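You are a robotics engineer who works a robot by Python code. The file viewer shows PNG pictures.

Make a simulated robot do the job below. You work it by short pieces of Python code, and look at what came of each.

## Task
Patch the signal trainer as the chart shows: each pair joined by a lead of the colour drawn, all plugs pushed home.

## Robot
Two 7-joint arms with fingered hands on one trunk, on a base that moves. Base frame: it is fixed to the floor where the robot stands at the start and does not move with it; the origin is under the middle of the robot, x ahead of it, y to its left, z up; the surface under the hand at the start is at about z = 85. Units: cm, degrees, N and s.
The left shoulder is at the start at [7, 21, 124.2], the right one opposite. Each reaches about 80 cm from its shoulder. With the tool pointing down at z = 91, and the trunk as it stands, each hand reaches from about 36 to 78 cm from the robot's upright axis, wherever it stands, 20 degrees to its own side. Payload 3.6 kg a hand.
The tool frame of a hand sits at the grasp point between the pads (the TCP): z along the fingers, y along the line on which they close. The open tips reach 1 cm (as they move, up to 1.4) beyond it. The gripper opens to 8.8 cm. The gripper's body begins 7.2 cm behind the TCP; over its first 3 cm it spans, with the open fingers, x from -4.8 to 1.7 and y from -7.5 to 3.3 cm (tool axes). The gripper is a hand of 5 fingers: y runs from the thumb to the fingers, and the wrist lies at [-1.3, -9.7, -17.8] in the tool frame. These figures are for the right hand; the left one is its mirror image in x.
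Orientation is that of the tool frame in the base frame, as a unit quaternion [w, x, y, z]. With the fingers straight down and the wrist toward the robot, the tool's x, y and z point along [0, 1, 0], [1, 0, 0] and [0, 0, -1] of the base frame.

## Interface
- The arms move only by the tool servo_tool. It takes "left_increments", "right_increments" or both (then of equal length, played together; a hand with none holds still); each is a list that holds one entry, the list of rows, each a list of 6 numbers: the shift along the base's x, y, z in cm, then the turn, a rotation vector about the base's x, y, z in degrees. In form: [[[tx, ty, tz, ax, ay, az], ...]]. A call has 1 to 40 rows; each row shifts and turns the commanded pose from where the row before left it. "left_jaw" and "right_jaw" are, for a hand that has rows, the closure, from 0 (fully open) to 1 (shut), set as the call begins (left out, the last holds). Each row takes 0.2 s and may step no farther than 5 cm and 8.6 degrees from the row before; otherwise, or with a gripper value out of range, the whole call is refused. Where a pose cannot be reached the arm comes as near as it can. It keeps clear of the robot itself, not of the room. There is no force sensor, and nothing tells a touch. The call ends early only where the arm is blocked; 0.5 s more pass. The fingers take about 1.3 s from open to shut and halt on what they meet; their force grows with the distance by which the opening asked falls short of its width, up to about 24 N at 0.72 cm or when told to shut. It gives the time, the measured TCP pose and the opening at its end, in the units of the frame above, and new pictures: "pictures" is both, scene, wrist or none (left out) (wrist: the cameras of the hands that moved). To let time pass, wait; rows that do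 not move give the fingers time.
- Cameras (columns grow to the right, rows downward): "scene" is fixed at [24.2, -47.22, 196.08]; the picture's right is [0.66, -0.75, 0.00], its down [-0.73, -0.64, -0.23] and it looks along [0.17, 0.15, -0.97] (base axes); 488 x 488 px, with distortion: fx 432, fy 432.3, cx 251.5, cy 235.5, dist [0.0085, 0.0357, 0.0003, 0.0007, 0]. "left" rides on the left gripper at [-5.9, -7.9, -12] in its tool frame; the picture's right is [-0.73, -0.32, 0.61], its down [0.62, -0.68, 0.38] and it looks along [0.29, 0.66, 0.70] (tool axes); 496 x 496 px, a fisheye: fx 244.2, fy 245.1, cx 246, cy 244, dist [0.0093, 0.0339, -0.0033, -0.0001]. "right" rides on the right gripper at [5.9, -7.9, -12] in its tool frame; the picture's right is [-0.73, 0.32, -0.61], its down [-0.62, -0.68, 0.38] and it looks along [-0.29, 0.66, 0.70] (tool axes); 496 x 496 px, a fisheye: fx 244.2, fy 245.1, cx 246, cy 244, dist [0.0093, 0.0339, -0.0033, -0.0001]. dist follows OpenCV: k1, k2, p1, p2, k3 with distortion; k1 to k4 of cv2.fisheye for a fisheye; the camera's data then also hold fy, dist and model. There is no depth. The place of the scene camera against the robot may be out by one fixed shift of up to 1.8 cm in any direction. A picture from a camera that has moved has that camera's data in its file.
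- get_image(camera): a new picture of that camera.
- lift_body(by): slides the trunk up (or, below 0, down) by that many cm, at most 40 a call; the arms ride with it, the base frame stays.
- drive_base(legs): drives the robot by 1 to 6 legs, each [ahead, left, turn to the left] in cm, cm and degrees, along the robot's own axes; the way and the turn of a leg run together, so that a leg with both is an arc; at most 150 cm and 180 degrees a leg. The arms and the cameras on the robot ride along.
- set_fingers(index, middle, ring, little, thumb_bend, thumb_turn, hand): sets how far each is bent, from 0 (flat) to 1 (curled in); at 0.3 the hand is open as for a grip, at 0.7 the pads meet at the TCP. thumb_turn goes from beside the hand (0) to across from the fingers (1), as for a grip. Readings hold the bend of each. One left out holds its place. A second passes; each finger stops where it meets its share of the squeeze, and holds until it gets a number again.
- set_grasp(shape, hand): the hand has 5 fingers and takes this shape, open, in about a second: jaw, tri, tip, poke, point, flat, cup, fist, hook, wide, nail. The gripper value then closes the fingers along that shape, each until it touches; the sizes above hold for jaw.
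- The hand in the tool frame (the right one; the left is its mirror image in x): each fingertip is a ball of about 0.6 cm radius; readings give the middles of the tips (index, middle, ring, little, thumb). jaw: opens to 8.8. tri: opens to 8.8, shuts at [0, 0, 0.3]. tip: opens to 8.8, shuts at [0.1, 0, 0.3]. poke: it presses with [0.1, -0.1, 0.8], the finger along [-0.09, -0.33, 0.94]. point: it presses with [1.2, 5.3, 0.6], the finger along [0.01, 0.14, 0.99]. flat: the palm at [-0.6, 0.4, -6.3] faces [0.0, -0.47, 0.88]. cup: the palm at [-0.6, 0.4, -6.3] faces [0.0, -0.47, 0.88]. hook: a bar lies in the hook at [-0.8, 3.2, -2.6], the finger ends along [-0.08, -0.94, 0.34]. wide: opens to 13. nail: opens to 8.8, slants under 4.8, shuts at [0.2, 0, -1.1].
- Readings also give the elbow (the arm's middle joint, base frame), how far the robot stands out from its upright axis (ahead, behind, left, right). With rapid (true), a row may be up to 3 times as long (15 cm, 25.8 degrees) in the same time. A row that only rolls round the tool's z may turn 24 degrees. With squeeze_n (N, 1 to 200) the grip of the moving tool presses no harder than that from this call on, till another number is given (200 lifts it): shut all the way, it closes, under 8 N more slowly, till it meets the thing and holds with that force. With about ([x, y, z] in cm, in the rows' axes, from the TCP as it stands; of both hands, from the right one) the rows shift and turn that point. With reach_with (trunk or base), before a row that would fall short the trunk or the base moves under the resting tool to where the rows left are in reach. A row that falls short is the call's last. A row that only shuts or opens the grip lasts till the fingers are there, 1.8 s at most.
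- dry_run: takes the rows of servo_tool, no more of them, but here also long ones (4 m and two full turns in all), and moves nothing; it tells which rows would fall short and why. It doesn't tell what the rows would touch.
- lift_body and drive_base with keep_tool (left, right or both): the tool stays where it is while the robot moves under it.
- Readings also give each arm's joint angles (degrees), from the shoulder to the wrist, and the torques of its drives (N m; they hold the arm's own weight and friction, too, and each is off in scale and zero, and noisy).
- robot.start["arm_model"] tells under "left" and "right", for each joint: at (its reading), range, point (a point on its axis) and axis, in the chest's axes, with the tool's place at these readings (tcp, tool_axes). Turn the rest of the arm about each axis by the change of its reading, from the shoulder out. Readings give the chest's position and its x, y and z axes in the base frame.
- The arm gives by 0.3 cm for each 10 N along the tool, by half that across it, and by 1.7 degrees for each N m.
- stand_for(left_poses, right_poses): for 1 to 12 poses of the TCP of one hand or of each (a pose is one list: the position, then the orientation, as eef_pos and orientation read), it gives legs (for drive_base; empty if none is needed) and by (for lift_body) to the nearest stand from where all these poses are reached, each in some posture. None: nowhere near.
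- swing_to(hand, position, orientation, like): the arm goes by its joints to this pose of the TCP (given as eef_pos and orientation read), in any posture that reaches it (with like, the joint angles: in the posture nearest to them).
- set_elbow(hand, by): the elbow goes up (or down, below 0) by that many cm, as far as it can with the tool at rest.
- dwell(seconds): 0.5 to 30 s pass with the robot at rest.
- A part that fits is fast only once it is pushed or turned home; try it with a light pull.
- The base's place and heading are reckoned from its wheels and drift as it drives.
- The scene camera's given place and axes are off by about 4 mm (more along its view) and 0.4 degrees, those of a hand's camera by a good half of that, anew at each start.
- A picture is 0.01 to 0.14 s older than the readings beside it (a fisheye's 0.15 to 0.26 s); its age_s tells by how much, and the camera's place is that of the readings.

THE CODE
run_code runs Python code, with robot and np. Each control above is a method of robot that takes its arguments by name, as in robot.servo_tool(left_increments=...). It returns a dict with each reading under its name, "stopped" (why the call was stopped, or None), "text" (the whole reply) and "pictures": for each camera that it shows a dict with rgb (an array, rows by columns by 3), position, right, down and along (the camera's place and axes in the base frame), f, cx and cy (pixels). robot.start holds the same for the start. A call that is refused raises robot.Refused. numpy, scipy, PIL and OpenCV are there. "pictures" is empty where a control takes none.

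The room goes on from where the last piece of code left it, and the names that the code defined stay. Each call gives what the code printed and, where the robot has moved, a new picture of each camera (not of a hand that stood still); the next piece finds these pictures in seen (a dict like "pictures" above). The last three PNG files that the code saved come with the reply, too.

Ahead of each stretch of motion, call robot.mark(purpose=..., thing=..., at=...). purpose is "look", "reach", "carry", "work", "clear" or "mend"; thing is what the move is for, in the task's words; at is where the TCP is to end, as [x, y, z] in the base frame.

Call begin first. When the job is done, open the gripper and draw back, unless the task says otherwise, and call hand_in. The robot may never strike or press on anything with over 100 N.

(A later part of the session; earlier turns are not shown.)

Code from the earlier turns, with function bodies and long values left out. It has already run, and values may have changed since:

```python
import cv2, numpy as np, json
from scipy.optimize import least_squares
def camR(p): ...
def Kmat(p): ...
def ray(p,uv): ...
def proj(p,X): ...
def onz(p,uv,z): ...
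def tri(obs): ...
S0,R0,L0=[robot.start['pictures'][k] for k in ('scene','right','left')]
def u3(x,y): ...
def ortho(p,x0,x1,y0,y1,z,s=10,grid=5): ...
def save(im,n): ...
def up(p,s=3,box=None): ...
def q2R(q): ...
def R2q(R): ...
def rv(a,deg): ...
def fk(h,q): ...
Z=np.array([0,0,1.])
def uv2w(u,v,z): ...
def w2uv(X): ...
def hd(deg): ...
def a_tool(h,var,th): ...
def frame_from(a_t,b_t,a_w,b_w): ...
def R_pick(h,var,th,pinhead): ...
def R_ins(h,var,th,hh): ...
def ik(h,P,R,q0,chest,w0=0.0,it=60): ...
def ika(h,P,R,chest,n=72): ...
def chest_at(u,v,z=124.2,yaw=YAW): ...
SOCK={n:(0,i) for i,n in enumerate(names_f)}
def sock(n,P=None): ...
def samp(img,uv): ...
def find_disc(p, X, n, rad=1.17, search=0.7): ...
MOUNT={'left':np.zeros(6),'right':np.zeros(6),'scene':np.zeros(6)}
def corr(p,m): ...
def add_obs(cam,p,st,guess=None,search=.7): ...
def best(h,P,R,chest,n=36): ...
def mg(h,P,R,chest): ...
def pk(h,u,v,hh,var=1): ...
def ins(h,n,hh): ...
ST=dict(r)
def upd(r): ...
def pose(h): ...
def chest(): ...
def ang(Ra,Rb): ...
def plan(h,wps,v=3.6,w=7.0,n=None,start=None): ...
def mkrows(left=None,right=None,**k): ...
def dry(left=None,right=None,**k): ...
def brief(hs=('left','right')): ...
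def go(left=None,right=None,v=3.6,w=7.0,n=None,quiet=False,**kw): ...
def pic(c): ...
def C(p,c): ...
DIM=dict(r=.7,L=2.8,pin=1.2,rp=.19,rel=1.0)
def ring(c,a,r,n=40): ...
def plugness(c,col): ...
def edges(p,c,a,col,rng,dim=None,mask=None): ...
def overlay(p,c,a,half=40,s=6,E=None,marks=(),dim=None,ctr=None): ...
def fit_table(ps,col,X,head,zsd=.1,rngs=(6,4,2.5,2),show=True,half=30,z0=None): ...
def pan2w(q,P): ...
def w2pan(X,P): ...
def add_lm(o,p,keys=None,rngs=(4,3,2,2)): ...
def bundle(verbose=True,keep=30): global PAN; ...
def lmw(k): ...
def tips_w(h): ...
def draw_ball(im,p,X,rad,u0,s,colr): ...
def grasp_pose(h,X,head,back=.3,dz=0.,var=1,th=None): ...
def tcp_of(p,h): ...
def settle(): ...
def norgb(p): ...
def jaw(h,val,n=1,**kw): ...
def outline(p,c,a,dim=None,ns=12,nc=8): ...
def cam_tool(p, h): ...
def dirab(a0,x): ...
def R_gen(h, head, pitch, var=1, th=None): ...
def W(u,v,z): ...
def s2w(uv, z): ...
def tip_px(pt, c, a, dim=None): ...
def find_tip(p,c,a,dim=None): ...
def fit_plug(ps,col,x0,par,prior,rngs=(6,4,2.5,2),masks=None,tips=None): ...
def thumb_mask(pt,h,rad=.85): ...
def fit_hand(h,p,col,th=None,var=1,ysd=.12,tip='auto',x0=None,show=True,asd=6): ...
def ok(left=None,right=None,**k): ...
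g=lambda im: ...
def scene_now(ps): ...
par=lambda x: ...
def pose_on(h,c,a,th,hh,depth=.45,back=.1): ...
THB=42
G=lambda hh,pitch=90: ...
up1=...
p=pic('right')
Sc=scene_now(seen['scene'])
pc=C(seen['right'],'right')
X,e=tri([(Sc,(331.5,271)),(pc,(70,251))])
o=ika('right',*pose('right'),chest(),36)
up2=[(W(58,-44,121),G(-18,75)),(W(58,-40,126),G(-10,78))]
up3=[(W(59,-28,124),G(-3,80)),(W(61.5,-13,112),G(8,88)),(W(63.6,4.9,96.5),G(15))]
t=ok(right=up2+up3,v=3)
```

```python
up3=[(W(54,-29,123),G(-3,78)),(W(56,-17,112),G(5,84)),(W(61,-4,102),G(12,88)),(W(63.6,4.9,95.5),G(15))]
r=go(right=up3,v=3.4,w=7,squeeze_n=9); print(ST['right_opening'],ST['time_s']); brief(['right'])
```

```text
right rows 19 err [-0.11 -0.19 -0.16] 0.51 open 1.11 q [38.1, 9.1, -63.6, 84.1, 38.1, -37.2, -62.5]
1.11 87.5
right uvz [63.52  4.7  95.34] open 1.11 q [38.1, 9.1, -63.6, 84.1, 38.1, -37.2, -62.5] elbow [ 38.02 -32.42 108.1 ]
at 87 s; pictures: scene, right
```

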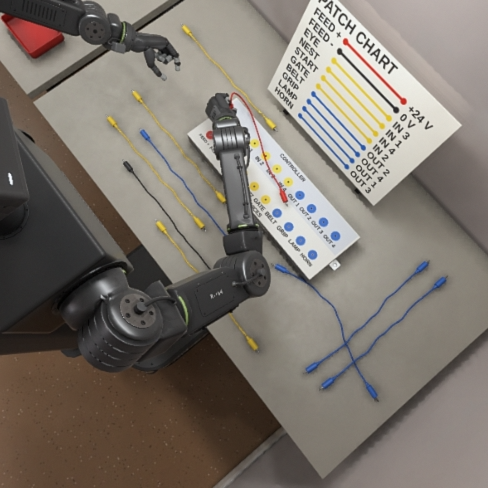

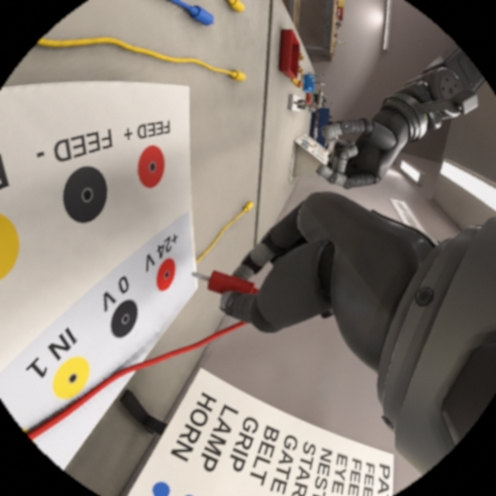

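```python
def pnp(p,h,verbose=True,skip=(),psd=.15,rsd=.4):
    pc=C(p,h); e=np.zeros(6)
    for it,se in enumerate((.9,.5)):
        q=corr(pc,e); ns=[];uvs=[]
        for n in SOCK:
            X=sock(n)
            if n in skip or n in DONE: continue
            d_=X-q['position']; D=np.linalg.norm(d_)
            if 2.34*(-d_[2]/D)/D*244<3.5: continue
            d=find_disc(q,X,n,search=se)
            if d and abs(d['r']-1.17)<.09: ns.append(n); uvs.append(d['uv'])
        if not ns: print('no sockets'); return pc,[]
        Xs=np.array([sock(n) for n in ns]); uvs=np.array(uvs)
        def res(e):
            r_=((proj(corr(pc,e),Xs)-uvs)/.2).ravel(); r_=np.sign(r_)*2*np.sqrt(np.log1p((r_/2)**2)); return np.r_[r_,e[:3]/psd,e[3:]/rsd]
        s=least_squares(res,e); e=s.x
    er=np.linalg.norm(proj(corr(pc,e),Xs)-uvs,axis=1)
    if verbose: print(h,'pnp',e,dict(zip(ns,np.round(er,2).tolist())))
    return corr(pc,e),[(n,u) for n,u,x in zip(ns,uvs,er) if x<.6]
DONE=set()
settle(); pr_=pic('right'); pl_=pic('left')
Rq,oR=pnp(pr_,'right'); Lq,oL=pnp(pl_,'left')
c_t,a_t,x_t,im=fit_hand('right',pr_,'red',th=THB,show=False)
def t2w(h,p,q,c_t,a_t):
    pt=cam_tool(p,h); M=camR(q)@camR(pt).T; return q['position']+M@(c_t-pt['position']),M@a_t
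c,a=t2w('right',pr_,Rq,c_t,a_t); S=sock('+24V')
print('own camera: tip-socket',w2uv(c+a*2.7-S),'axis',w2uv(a))
save(np.hstack([overlay(Rq,c,a,50,6,marks=[S],ctr=c+2.5*a),overlay(Lq,c,a,37,8,marks=[S],ctr=c+1.5*a)[:592].repeat(1,0)[np.clip(np.arange(600),0,591)]]),'a.png'); save(up(pl_,2),'b.png')
```

```text
right pnp [-0.01 -0.61  0.08 -0.06  0.1   0.31] {'FEED+': 0.17, 'FEED-': 1.14, '+24V': 0.04, '0V': 0.25, 'IN1': 0.11}
left pnp [-0.09  0.1  -0.05 -0.17  0.12 -0.06] {'FEED+': 0.07, 'FEED-': 0.09, 'EYE': 0.07, 'NEST': 0.06, 'START': 0.01, 'GATE': 0.08, '+24V': 0.01}
in hand c [0.08 0.04 0.54] a [ 0.91 -0.14  0.38] dang [-20.13  -8.72] n 23 rms 0.44 | ahead 0.17, outward 0.20, y 0.06 sd [0.02 0.02 0.02 0.19 0.3 ] tip [190.86 272.76]
own camera: tip-socket [-0.84 -0.01  2.16] axis [-0.28 -0.23 -0.93]
at 87 s; pictures: a.png, b.png
```

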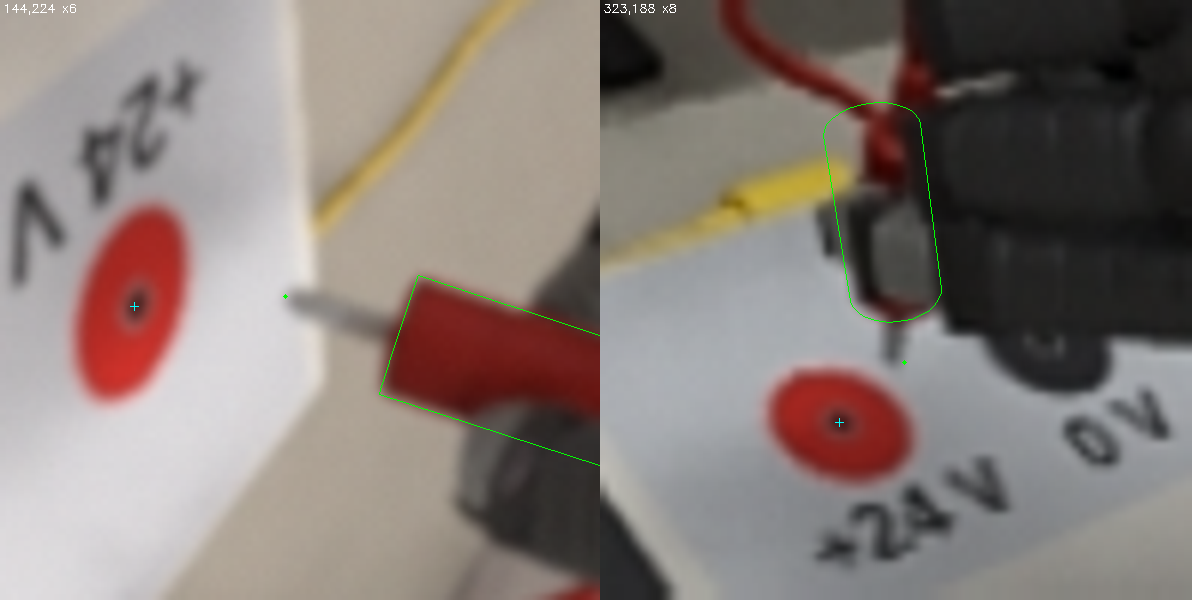

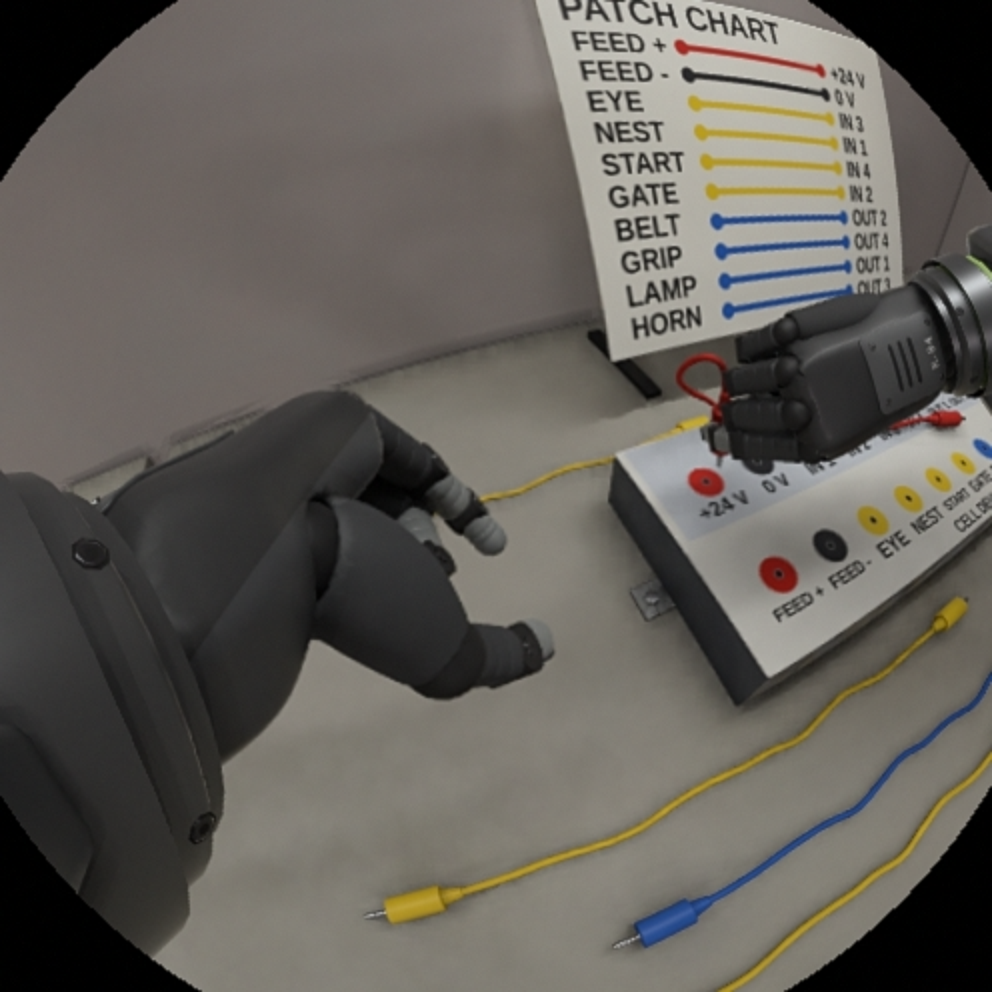

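```python
def outline(p,c,a,dim=None,ns=12,nc=8,faces=None):
    d=dim or DIM; r,L=d['r'],d['L']; vw=p['position']-c; e=vw-a*(vw@a); D=np.linalg.norm(e); e/=D; b=np.cross(a,e)
    al=r/D; s_=np.linspace(-L/2+.3,L/2-.25,ns)[:,None]; pts=[]; nr=[]; fl=[]
    for sg in (1,-1):
        nn=e*al+sg*b*np.sqrt(1-al*al); pts.append(c+a*s_+r*nn); nr.append(np.tile(nn,(ns,1)))
    for k,sg in enumerate((1,-1)):
        cc=c+sg*a*L/2; face=((p['position']-cc)@a*sg>0) if faces is None else faces[k]; fl.append(face)
        t=np.radians(np.r_[np.linspace(-60,-26,nc//2),np.linspace(26,60,nc//2)] if sg==1 else np.array([-68,68]))[:,None]
        nn=(-e if face else e)*np.cos(t)+b*np.sin(t); pts.append(cc+r*nn); m=np.cross(np.cross(a,nn),vw); m/=np.linalg.norm(m,axis=1)[:,None]; m*=np.sign(m@a*sg)[:,None]; nr.append(m)
    return np.vstack(pts),np.vstack(nr),fl
def fit_plug(ps,col,x0,par,prior,rngs=(6,4,2.5,2),masks=None,tips=None):
    x=np.array(x0,float); masks=masks or [None]*len(ps)
    for rng in rngs:
        c,a,dim=par(x); Es=[edges(p,c,a,col,rng,dim,m) for p,m in zip(ps,masks)]; Fs=[outline(p,c,a,dim)[2] for p in ps]
        def res(x):
            c,a,dim=par(x); out=[]; o2=[]
            for k,(p,(E,n)) in enumerate(zip(ps,Es)):
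                d=((proj(p,outline(p,c,a,dim,faces=Fs[k])[0])-E)*n).sum(1); out.append(d[~np.isnan(d)]/.4)
                if tips and tips[k] is not None: o2+= [(proj(p,c+a*(dim['L']/2+dim['pin']))-tips[k])/.4]*3
            e=np.concatenate(out); e=np.sign(e)*1.5*np.sqrt(np.log1p((e/1.5)**2))
            return np.concatenate([e]+o2+[prior(x)])
        s=least_squares(res,x); x=s.x
    ne=sum(int((~np.isnan(E[:,0])).sum()) for E,_ in Es); sd=np.sqrt(np.diag(np.linalg.pinv(s.jac.T@s.jac)))
    return x,dict(n=ne,rms=round(float(np.sqrt(np.mean(s.fun[:max(ne,1)]**2))*.4),2),sd=sd,E=[E for E,_ in Es])
save(np.hstack([g(up(pl_,14,(338,180,382,248))),g(up(pr_,8,(180,230,270,349)))]),'a.png')
tipR=np.array([191.2,272.9]); tipL=np.array([359.2,233.2])
X,e=tri([(Rq,tipR),(Lq,tipL)]); print('tip-socket',w2uv(X-S),e)
print('vertical in left',proj(Lq,X+np.outer([0,1.3,4.1,5.1],Z)))
```

```text
tip-socket [-0.74  0.11  2.08] [array([-0.1, -0.2]), array([-0. , -0.1])]
vertical in left [[359.19 233.07]
 [361.92 225.2 ]
 [368.12 206.5 ]
 [370.42 199.2 ]]
at 87 s; pictures: a.png
```

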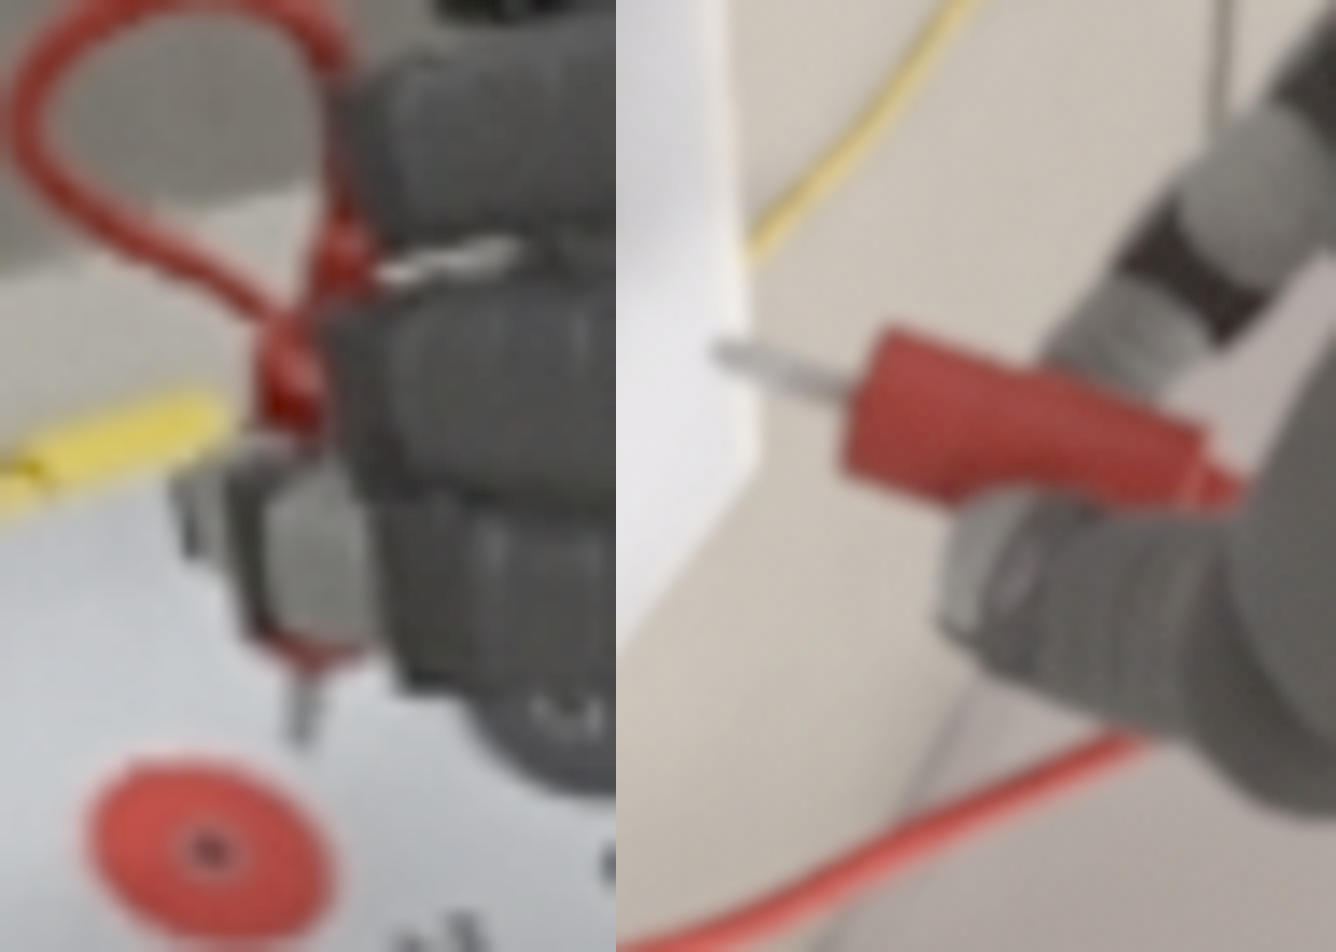

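```python
def mask_w(h,p,q):
    pt=cam_tool(p,h); return thumb_mask(pt,h)
def joint(h,p,q,col,c0,a0,tipO,q2=None,pts2=(),asd=12):
    x0=np.r_[c0,0,0]; par=lambda x:(x[:3],dirab(a0,x[3:]),DIM)
    def pr(x):
        c,a,_=par(x); o=[(x-x0)/[.3,.3,.3,asd,asd]]
        for s,uv,sd in pts2: o.append((proj(q2,c+a*s)-uv)/sd)
        return np.concatenate(o)
    x,info=fit_plug([q],col,x0,par,pr,rngs=(3,2),masks=[mask_w(h,p,q)],tips=[tipO]); c,a,_=par(x); return c,a,info
c,a,info=joint('right',pr_,Rq,'red',X+2.7*Z,-Z,tipR,Lq,[(2.7,tipL,.3),(-2.4,np.array([362.2,196.7]),1.)])
print('tip-socket',w2uv(c+2.7*a-S),'axis',w2uv(a),info['n'],info['rms'])
def w2t(h,p,q,c,a):
    pt=cam_tool(p,h); M=camR(pt)@camR(q).T; return pt['position']+M@(c-q['position']),M@a
print('in tool',w2t('right',pr_,Rq,c,a)); c_t,a_t,x_t,im=fit_hand('right',pr_,'red',th=THB,show=False,asd=12)
save(np.hstack([overlay(Rq,c,a,30,8,info['E'][0],ctr=c+.6*a),g(overlay(Lq,c,a,30,8,marks=[S,c-2.4*a],ctr=c+.5*a))]),'a.png')
```

```text
tip-socket [-0.74  0.1   2.1 ] axis [-0.18 -0.12 -0.98] 21 0.6
in tool (array([ 0.16, -0.1 ,  0.35]), array([ 0.86, -0.06,  0.5 ]))
in hand c [ 0.12 -0.01  0.48] a [ 0.89 -0.11  0.44] dang [-16.32  -6.35] n 23 rms 0.43 | ahead 0.20, outward 0.13, y 0.02 sd [0.04 0.06 0.09 2.32 1.49] tip [190.86 272.76]
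at 87 s; pictures: a.png
```

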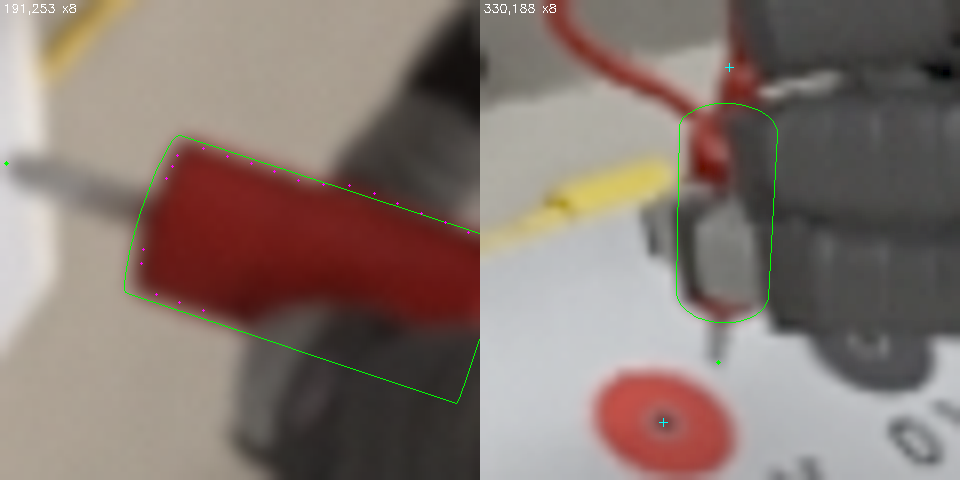

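```python
x0=np.r_[c,0,0,.66,2.75,1.4]; a00=a; par=lambda x:(x[:3],dirab(a00,x[3:5]),dict(DIM,r=x[5],L=x[6],pin=x[7]))
def pr(x):
    c,a,d=par(x); vw=Rq['position']-c; b=np.cross(a,vw); b/=np.linalg.norm(b)
    k=[proj(Rq,c-a*d['L']/2+s*b*d['r']) for s in (1,-1)]; k=k[0] if k[0][1]<k[1][1] else k[1]
    return np.r_[(x-x0)/[.3,.3,.3,10,10,.1,.2,.3],(proj(Lq,c+a*(d['L']/2+d['pin']))-tipL)/.3,(proj(Lq,c-a*(d['L']/2+1))-[362.2,196.7])/[1,3],(k-[253.6,283.3])/.6]
x,info=fit_plug([Rq],'red',x0,par,pr,rngs=(2,2),masks=[mask_w('right',pr_,Rq)],tips=[tipR]); c,a,d=par(x); print(d,w2uv(a),info['rms'],info['sd'],w2t('right',pr_,Rq,c,a))
save(overlay(Rq,c,a,40,8,info['E'][0],ctr=c+.6*a,dim=d),'a.png')
```

```text
{'r': np.float64(0.6296542339866392), 'L': np.float64(2.6736342916844), 'pin': np.float64(1.4385294242806335), 'rp': 0.19, 'rel': 1.0} [-0.15 -0.1  -0.98] 0.27 [0.05 0.04 0.02 0.99 0.78 0.01 0.03 0.02] (array([ 0.16, -0.11,  0.25]), array([ 0.85, -0.05,  0.53]))
at 87 s; pictures: a.png
```

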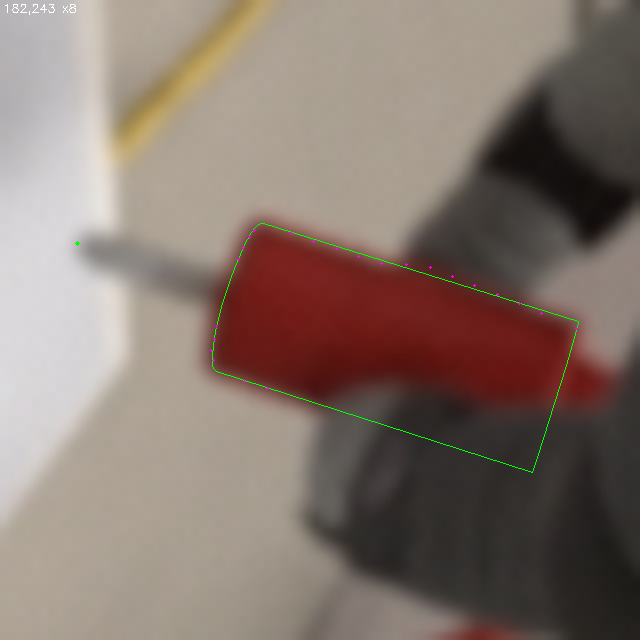

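```python
DIM.update(r=.65,L=2.75,pin=1.4); TL=DIM['L']/2+DIM['pin']
def move_tip(h,tipw,aw,tip_t,target,frac=1.,v=1.2,w=4.,**kw):
    P,R=pose(h); ax=np.cross(aw,-Z); an=np.degrees(np.arcsin(np.linalg.norm(ax)))*frac
    Q=rv(ax,an) if an>.01 else np.eye(3); off=R@tip_t
    return go(**{h:[(P+(target-tipw)+off-Q@off,Q@R)]},v=v,w=w,**kw),Q
tipw=c+a*(d['L']/2+d['pin']); ct,at=w2t('right',pr_,Rq,c,a); tip_t=ct+at*(d['L']/2+d['pin'])
robot.mark(purpose='carry',thing='red plug to +24 V',at=[float(x) for x in S+[0,0,1.7]])
r,Q=move_tip('right',tipw,a,tip_t,S+.6*Z,frac=.85); settle()
pr_=pic('right'); pl_=pic('left'); Rq,oR=pnp(pr_,'right',psd=.4,skip=('+24V',)); Lq,oL=pnp(pl_,'left',skip=('+24V',))
c,a=t2w('right',pr_,Rq,ct,at); print('pred tip-socket',w2uv(c+a*TL-S),w2uv(a),ST['right_opening'])
save(np.hstack([overlay(Rq,c,a,30,10,marks=[S],ctr=c+2.2*a),g(overlay(Lq,c,a,20,15,marks=[S],ctr=c+2*a))]),'a.png')
```

```text
right rows 4 err [-0.   -0.05 -0.  ] 0.37 open 1.11 q [34.1, 10.8, -64.1, 82.3, 35.2, -24.0, -66.6]
right pnp [ 0.23 -0.48  0.33 -0.2   0.15  0.04] {'FEED+': 0.09, 'FEED-': 0.68, 'EYE': 0.05, '0V': 0.29, 'IN1': 0.13}
left pnp [-0.07  0.09 -0.04 -0.16  0.13 -0.  ] {'FEED+': 0.09, 'FEED-': 0.14, 'EYE': 0.07, 'NEST': 0.06, 'START': 0.08}
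pred tip-socket [0.26 0.16 0.84] [-0.02 -0.01 -1.  ] 1.11
at 89 s; pictures: scene, right, a.png
```

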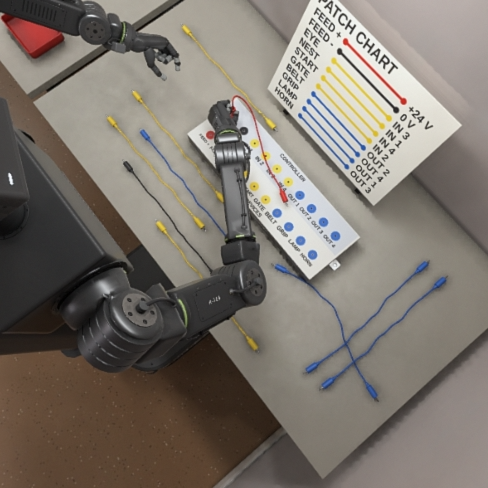

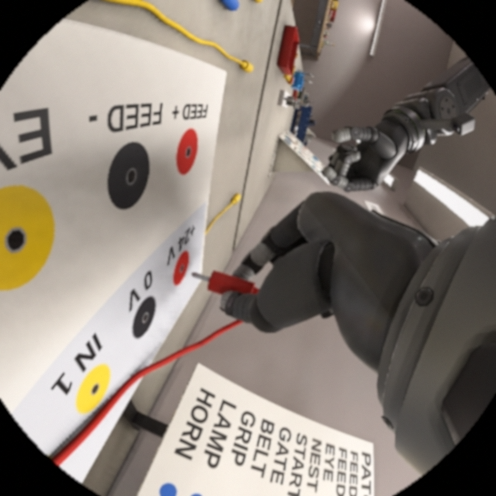

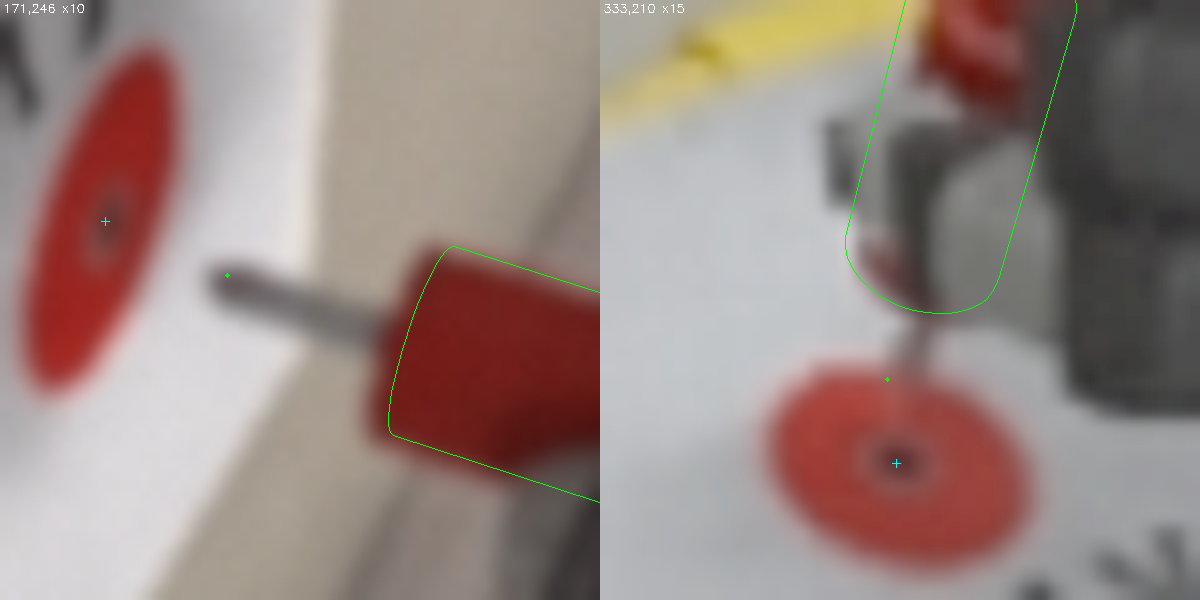

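```python
NOM={}
for h,p in (('right',R0),('left',L0)):
    P=np.array(robot.start[h+'_eef_pos']); R=q2R(robot.start[h+'_orientation']); NOM[h]=(R.T@(p['position']-P),R.T@camR(p)); print(NOM[h][0])
    P,R=pose(h); pp={'right':pr_,'left':pl_}[h]; print(R.T@(pp['position']-P),ang(R.T@camR(pp),NOM[h][1]))
def cam_tool(p,h):
    q=dict(p); q['position']=NOM[h][0]; q['right'],q['down'],q['along']=NOM[h][1].T; return corr(q,MOUNT[h])
tipR=find_tip(Rq,c,a); print(tipR)
def tip_from_line(Rq,tipR,Lq,uvL,a):
    d=ray(Rq,tipR)[0]; n=np.cross(ray(Lq,uvL)[0],a); t=(Lq['position']-Rq['position'])@n/(d@n); return Rq['position']+t*d,t
X,t=tip_from_line(Rq,tipR,Lq,(353.6,232.9),a); print('tip-socket',w2uv(X-S),'range',t,proj(Lq,X))
print('earlier range',np.linalg.norm(tip_t-cam_tool(pr_,'right')['position']))
save(np.hstack([g(overlay(Rq,c,None,20,15,marks=[S,X,S+(X-S)@Z*Z],ctr=X)),g(overlay(Lq,c,None,15,20,marks=[S,X,X+1.2*Z],ctr=X))]),'a.png')
```

```text
[  5.87  -7.97 -12.07]
[  5.99  -7.93 -12.09] 0.21682979783666773
[ -5.91  -7.83 -12.21]
[ -6.04  -7.83 -12.03] 0.15833188597042622
[191.17 273.52]
tip-socket [ 0.19 -0.02  0.76] range 16.250276423478972 [352.93 235.14]
earlier range 16.37891388553854
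at 89 s; pictures: a.png
```

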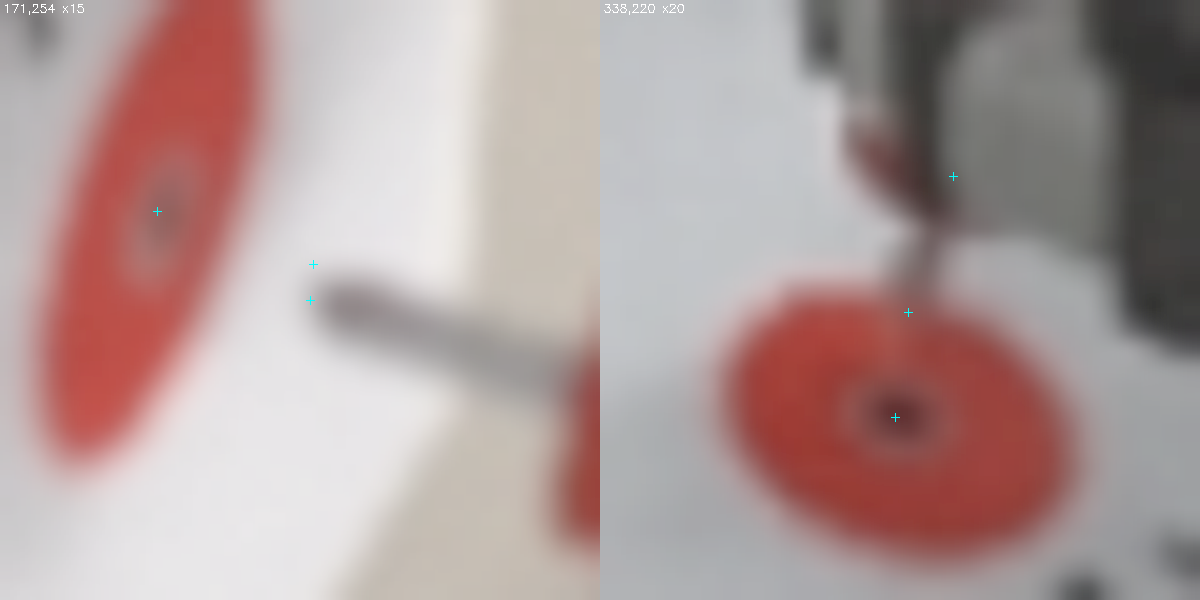

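```python
def shift(h,d,n=None,**kw):
    d=np.array(d,float); n=n or max(1,int(np.ceil(np.linalg.norm(d)/.5)))
    r=upd(robot.servo_tool(**{h+'_increments':[[[float(x) for x in d/n]+[0,0,0]]*n]},**kw))
    if r['stopped']: print('STOPPED',r['stopped'])
    return r
robot.mark(purpose='work',thing='red plug into +24 V',at=[float(x) for x in S+[0,0,1.7]])
P0=pose('right')[0]; shift('right',S+.2*Z-X); settle(); print(w2uv(pose('right')[0]-P0),ST['right_opening'],ST['right_joint torques'])
pr_=pic('right'); pl_=pic('left'); Rq,oR=pnp(pr_,'right',psd=.4,skip=('+24V',)); Lq,oL=pnp(pl_,'left',skip=('+24V',))
X=Rq['position']+16.3*ray(Rq,tipR)[0]; print('tip-socket',w2uv(X-S))
save(np.hstack([g(overlay(Rq,c,None,20,15,marks=[S,X,S+1.5*Z],ctr=X)),g(overlay(Lq,c,None,15,20,marks=[S,X,S+1.2*Z],ctr=X))]),'a.png')
```

```text
[-0.28  0.07 -0.33] 1.11 [10.55, -3.45, 3.66, 4.07, 0.0, 0.81, 0.0]
right pnp [ 0.11 -0.36  0.27 -0.26  0.16 -0.16] {'FEED+': 0.15, 'FEED-': 0.5, 'EYE': 0.05, '0V': 0.24, 'IN1': 0.17}
left pnp [-0.07  0.09 -0.04 -0.15  0.13  0.01] {'FEED+': 0.09, 'FEED-': 0.11, 'EYE': 0.09, 'NEST': 0.07, 'START': 0.09}
tip-socket [ 0.09 -0.05  0.46]
at 89 s; pictures: scene, right, a.png
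```

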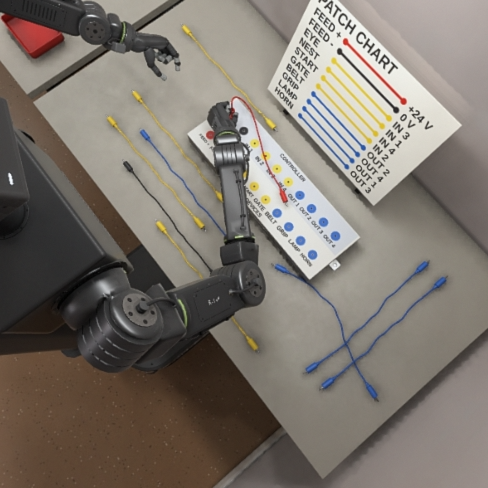

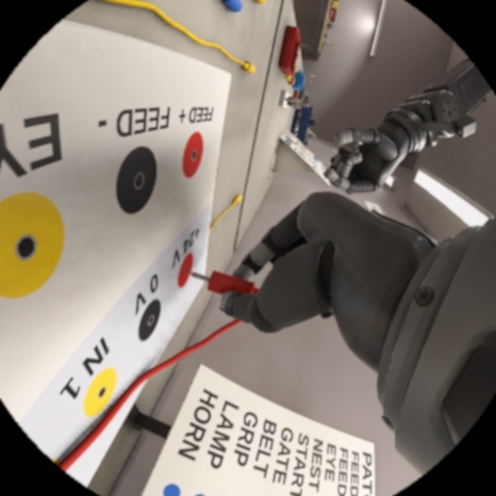

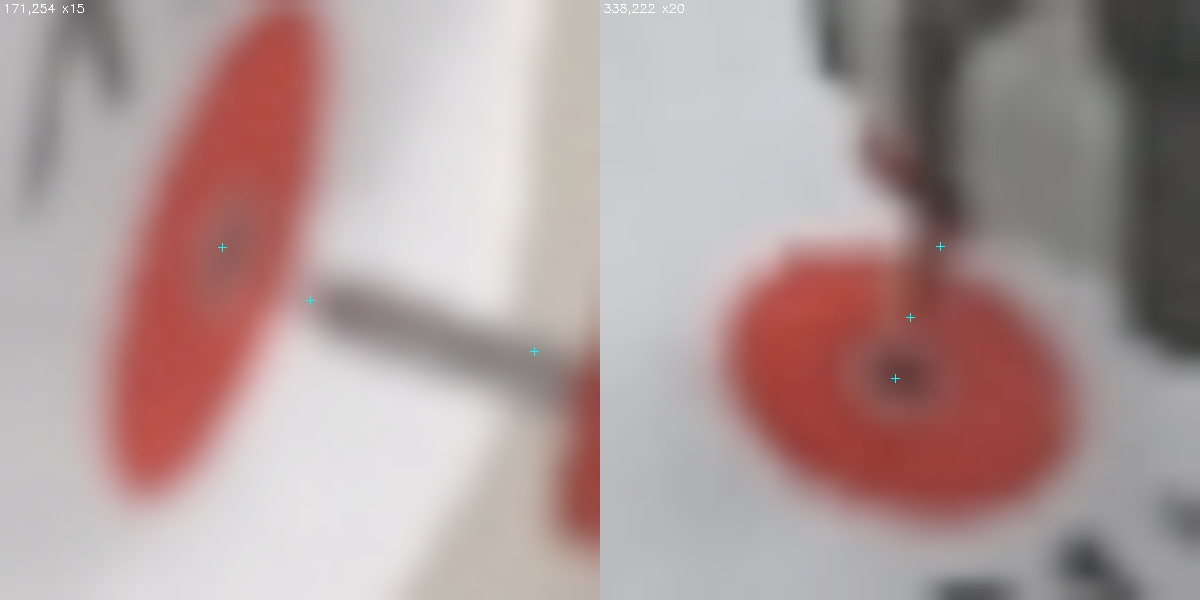

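```python
def look_ins(h,n,tip,rng,other=True,extra=()):
    global pr_,pl_,Rq,Lq,X
    settle(); o='left' if h=='right' else 'right'; S=sock(n); p=pic(h); q,_=pnp(p,h,psd=.4,skip=(n,))
    X=q['position']+rng*ray(q,tip)[0]; print('tip-socket',w2uv(X-S),'open',ST[h+'_opening'],'tq',ST[h+'_joint torques'],'t',ST['time_s'])
    ims=[g(overlay(q,None,None,40,7,marks=[S,X,S+1.5*Z],ctr=X+1.2*Z))]
    if other:
        p2=pic(o); q2,_=pnp(p2,o,psd=.4,skip=(n,)); ims.append(g(overlay(q2,None,None,20,14,marks=[S,X,S+1.4*Z],ctr=S+1.2*Z)))
    save(np.hstack(ims),'a.png'); return q,X
P0=pose('right')[0]
upd(robot.servo_tool(right_increments=[[list(map(float,W(-.1,.05,-.2)))+[0,0,0],[0,0,-.35,0,0,0],[0,0,-.4,0,0,0]]]))
q,X=look_ins('right','+24V',tipR,16.3); print(w2uv(pose('right')[0]-P0))
```

```text
right pnp [ 0.13 -0.56  0.29 -0.19  0.18 -0.16] {'FEED+': 0.26, 'FEED-': 0.52, 'EYE': 0.08, '0V': 0.15, 'IN1': 0.19}
tip-socket [-0.12  0.07 -0.58] open 1.14 tq [9.79, -1.74, 2.82, 2.79, 0.12, 0.21, 0.04] t 90.6
left pnp [-0.06  0.14 -0.07 -0.02  0.12  0.03] {'FEED+': 0.1, 'FEED-': 0.09, 'EYE': 0.13, 'NEST': 0.05, 'START': 0.08}
[-0.18 -0.02 -1.02]
at 91 s; pictures: scene, right, a.png
```

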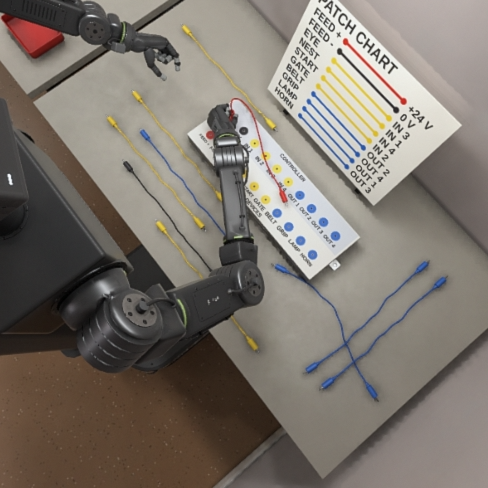

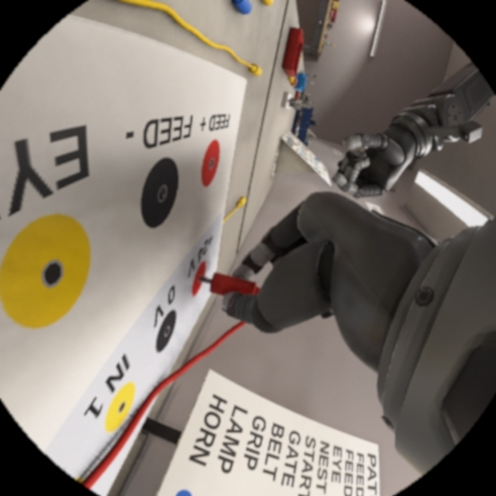

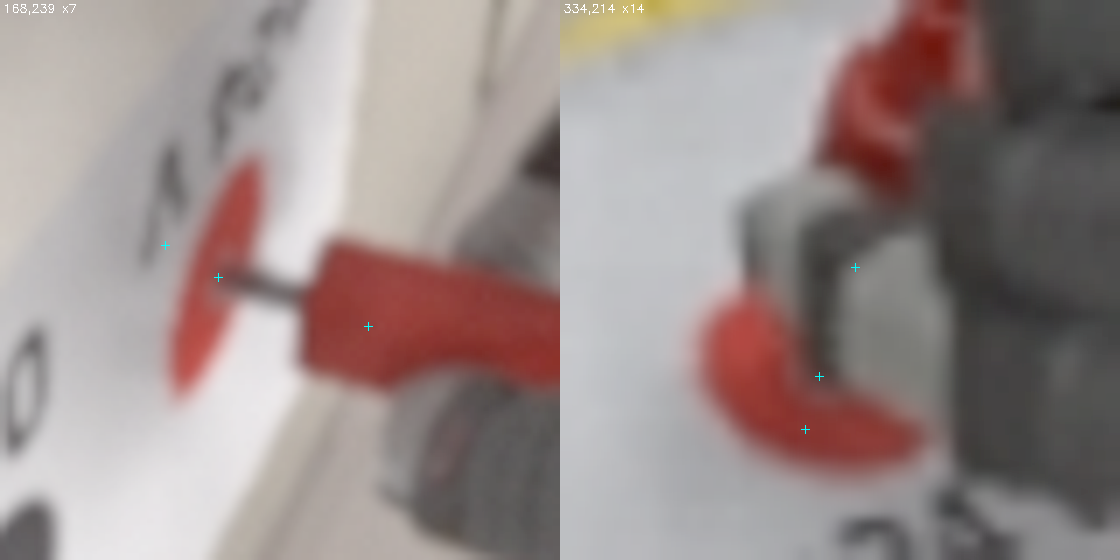

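```python
P0=pose('right')[0]
shift('right',W(.06,-.04,-1.1),n=3,squeeze_n=14)
q,X=look_ins('right','+24V',tipR,16.3); print(w2uv(pose('right')[0]-P0))
```

```text
right pnp [ 0.11 -0.51  0.18 -0.21  0.13 -0.1 ] {'FEED+': 0.32, 'FEED-': 0.98, 'EYE': 0.11, '0V': 0.08, 'IN1': 0.17}
tip-socket [-0.13  0.08 -1.3 ] open 1.14 tq [6.37, -0.22, 1.13, -0.23, 0.13, -1.21, 0.18] t 91.5
left pnp [ 0.02  0.06 -0.07 -0.    0.13  0.05] {'FEED+': 0.1, 'FEED-': 0.14, 'EYE': 0.1, 'NEST': 0.11}
[ 0.03  0.08 -0.71]
at 92 s; pictures: scene, right, a.png
```

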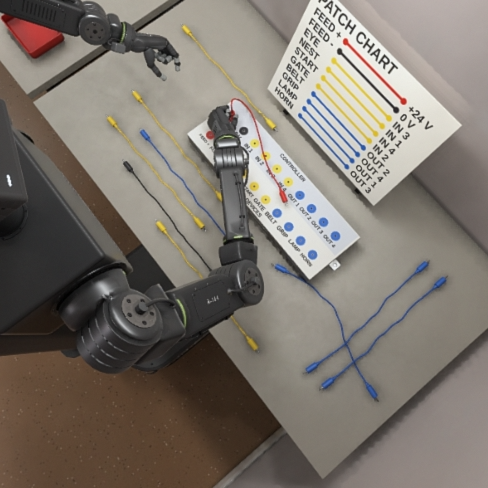

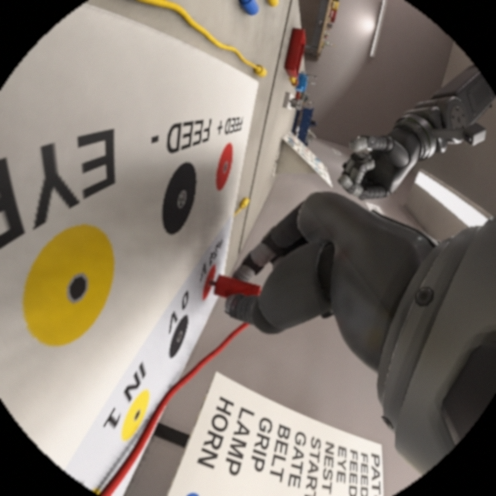

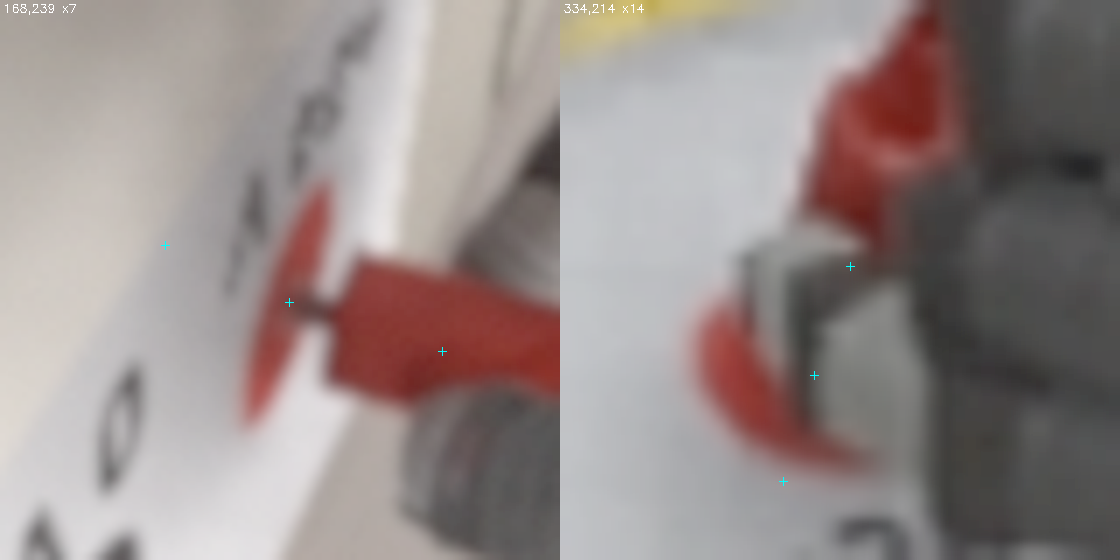

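```python
P0=pose('right')[0]
shift('right',W(0,0,-.7),n=2,squeeze_n=22)
q,X=look_ins('right','+24V',tipR,16.3); print(w2uv(pose('right')[0]-P0))
```

```text
right pnp [ 0.11 -0.47  0.34 -0.05 -0.05 -0.07] {'FEED+': 1.4, 'FEED-': 0.26, 'EYE': 0.06, '0V': 0.51, 'IN1': 0.21}
tip-socket [-0.1   0.07 -1.87] open 1.0 tq [2.75, -0.23, -1.49, -2.13, 0.43, -2.18, 0.36] t 92.4
left pnp [-0.1   0.07  0.01  0.    0.09  0.1 ] {'FEED+': 0.16, 'FEED-': 0.23, 'EYE': 0.09, 'NEST': 0.13}
[ 0.1  -0.05 -0.5 ]
at 92 s; pictures: scene, right, a.png
```

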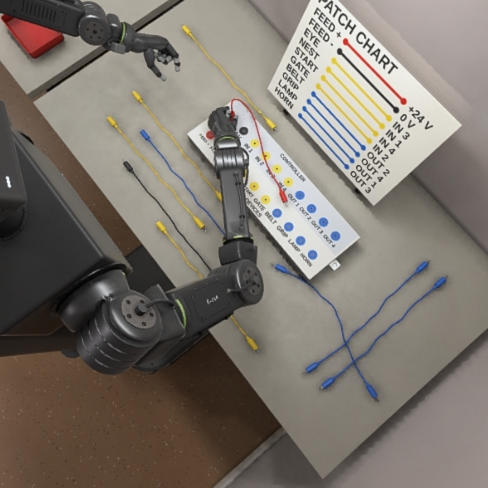

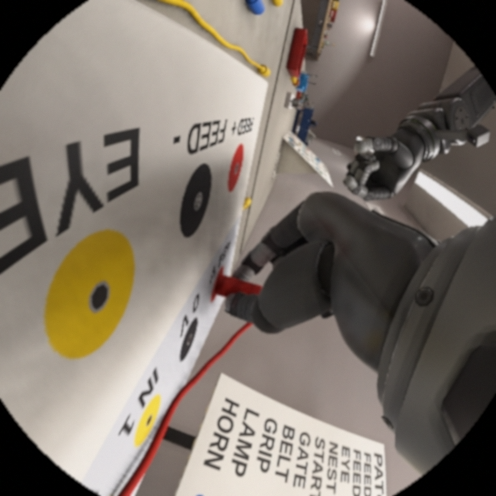

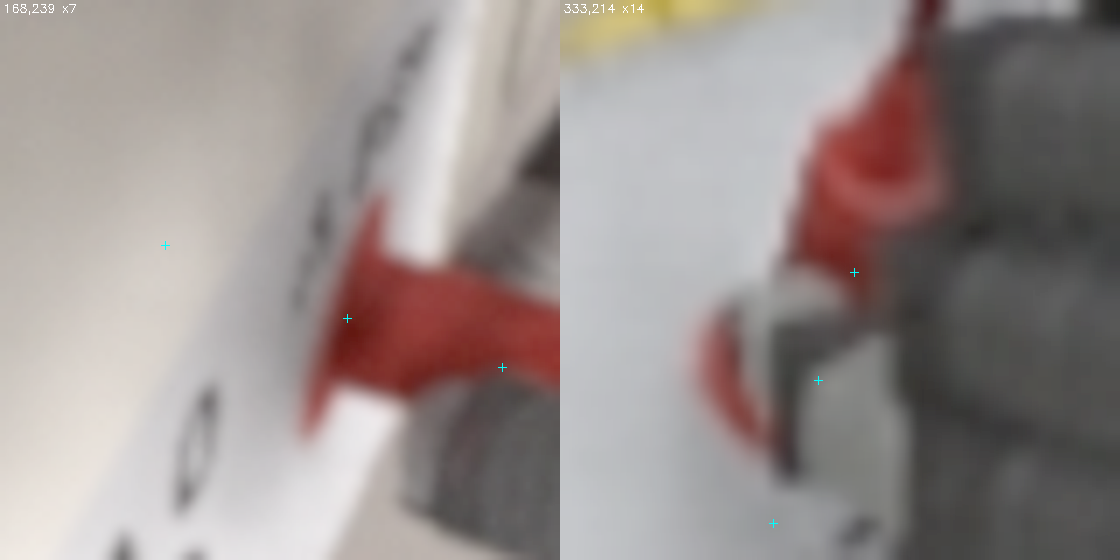

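```python
P0=pose('right')[0]
shift('right',W(0,0,1.35),n=3,squeeze_n=5)
q,X=look_ins('right','+24V',tipR,16.3); print(w2uv(pose('right')[0]-P0))
```

```text
right pnp [-0.04 -0.55  0.23 -0.26  0.14 -0.13] {'FEED+': 0.27, 'FEED-': 1.36, 'EYE': 0.12, '0V': 0.08, 'IN1': 0.17}
tip-socket [ 0.02 -0.02 -1.36] open 0.93 tq [10.98, -3.37, 4.13, 5.51, 0.05, 1.15, 0.04] t 93.4
left pnp [-0.06  0.06  0.14 -0.02 -0.01  0.15] {'FEED+': 0.15, 'FEED-': 0.22, 'EYE': 0.07, 'NEST': 0.08}
[-0.06 -0.08  0.53]
at 93 s; pictures: scene, right, a.png
```

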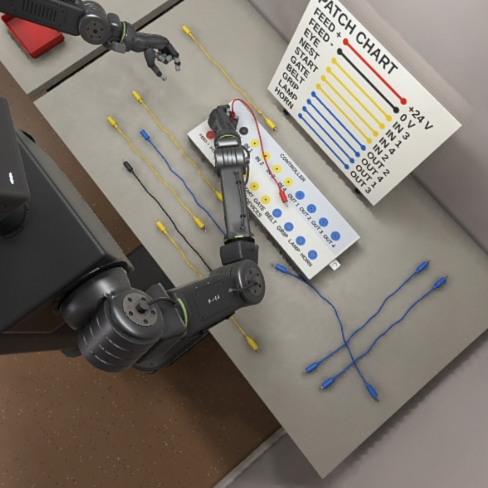

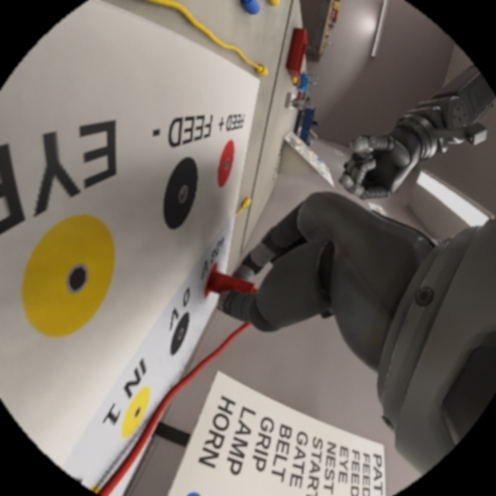

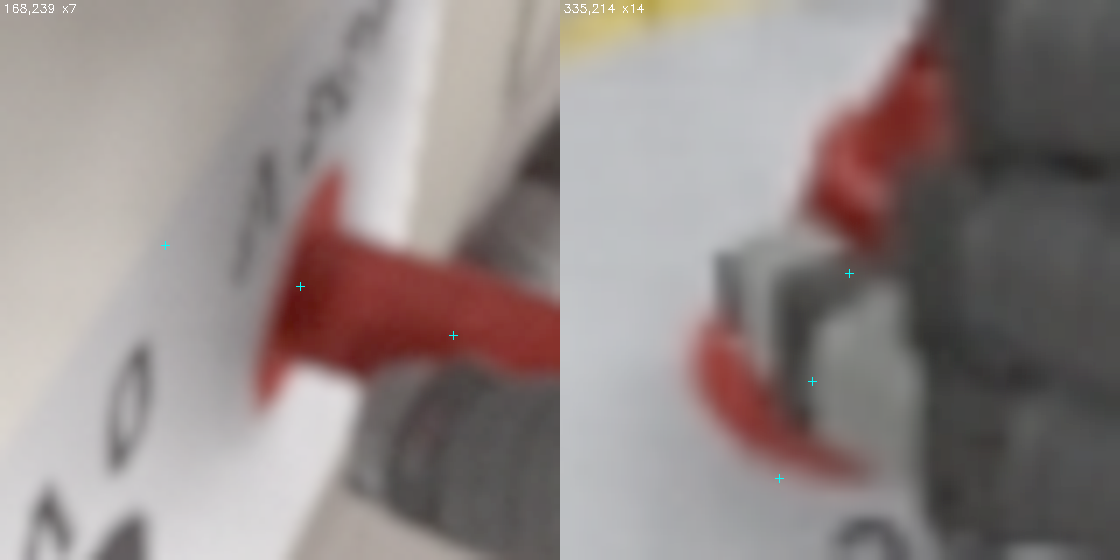

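```python
P0=pose('right')[0]
shift('right',W(0,0,.4),n=1)
q,X=look_ins('right','+24V',tipR,16.3); print(w2uv(pose('right')[0]-P0))
```

```text
right pnp [ 0.19 -0.59  0.19 -0.24  0.09 -0.08] {'FEED+': 0.25, 'FEED-': 1.05, 'EYE': 0.1, '0V': 0.12, 'IN1': 0.19}
tip-socket [ 0.03  0.03 -0.99] open 1.08 tq [12.5, -4.41, 5.01, 6.67, 0.01, 1.75, -0.07] t 94.2
left pnp [-0.08  0.11  0.08 -0.02 -0.02  0.  ] {'FEED+': 0.24, 'FEED-': 0.21, 'EYE': 0.14, 'NEST': 0.1, 'START': 0.27}
[0.2  0.09 0.38]
at 94 s; pictures: scene, right, a.png
```

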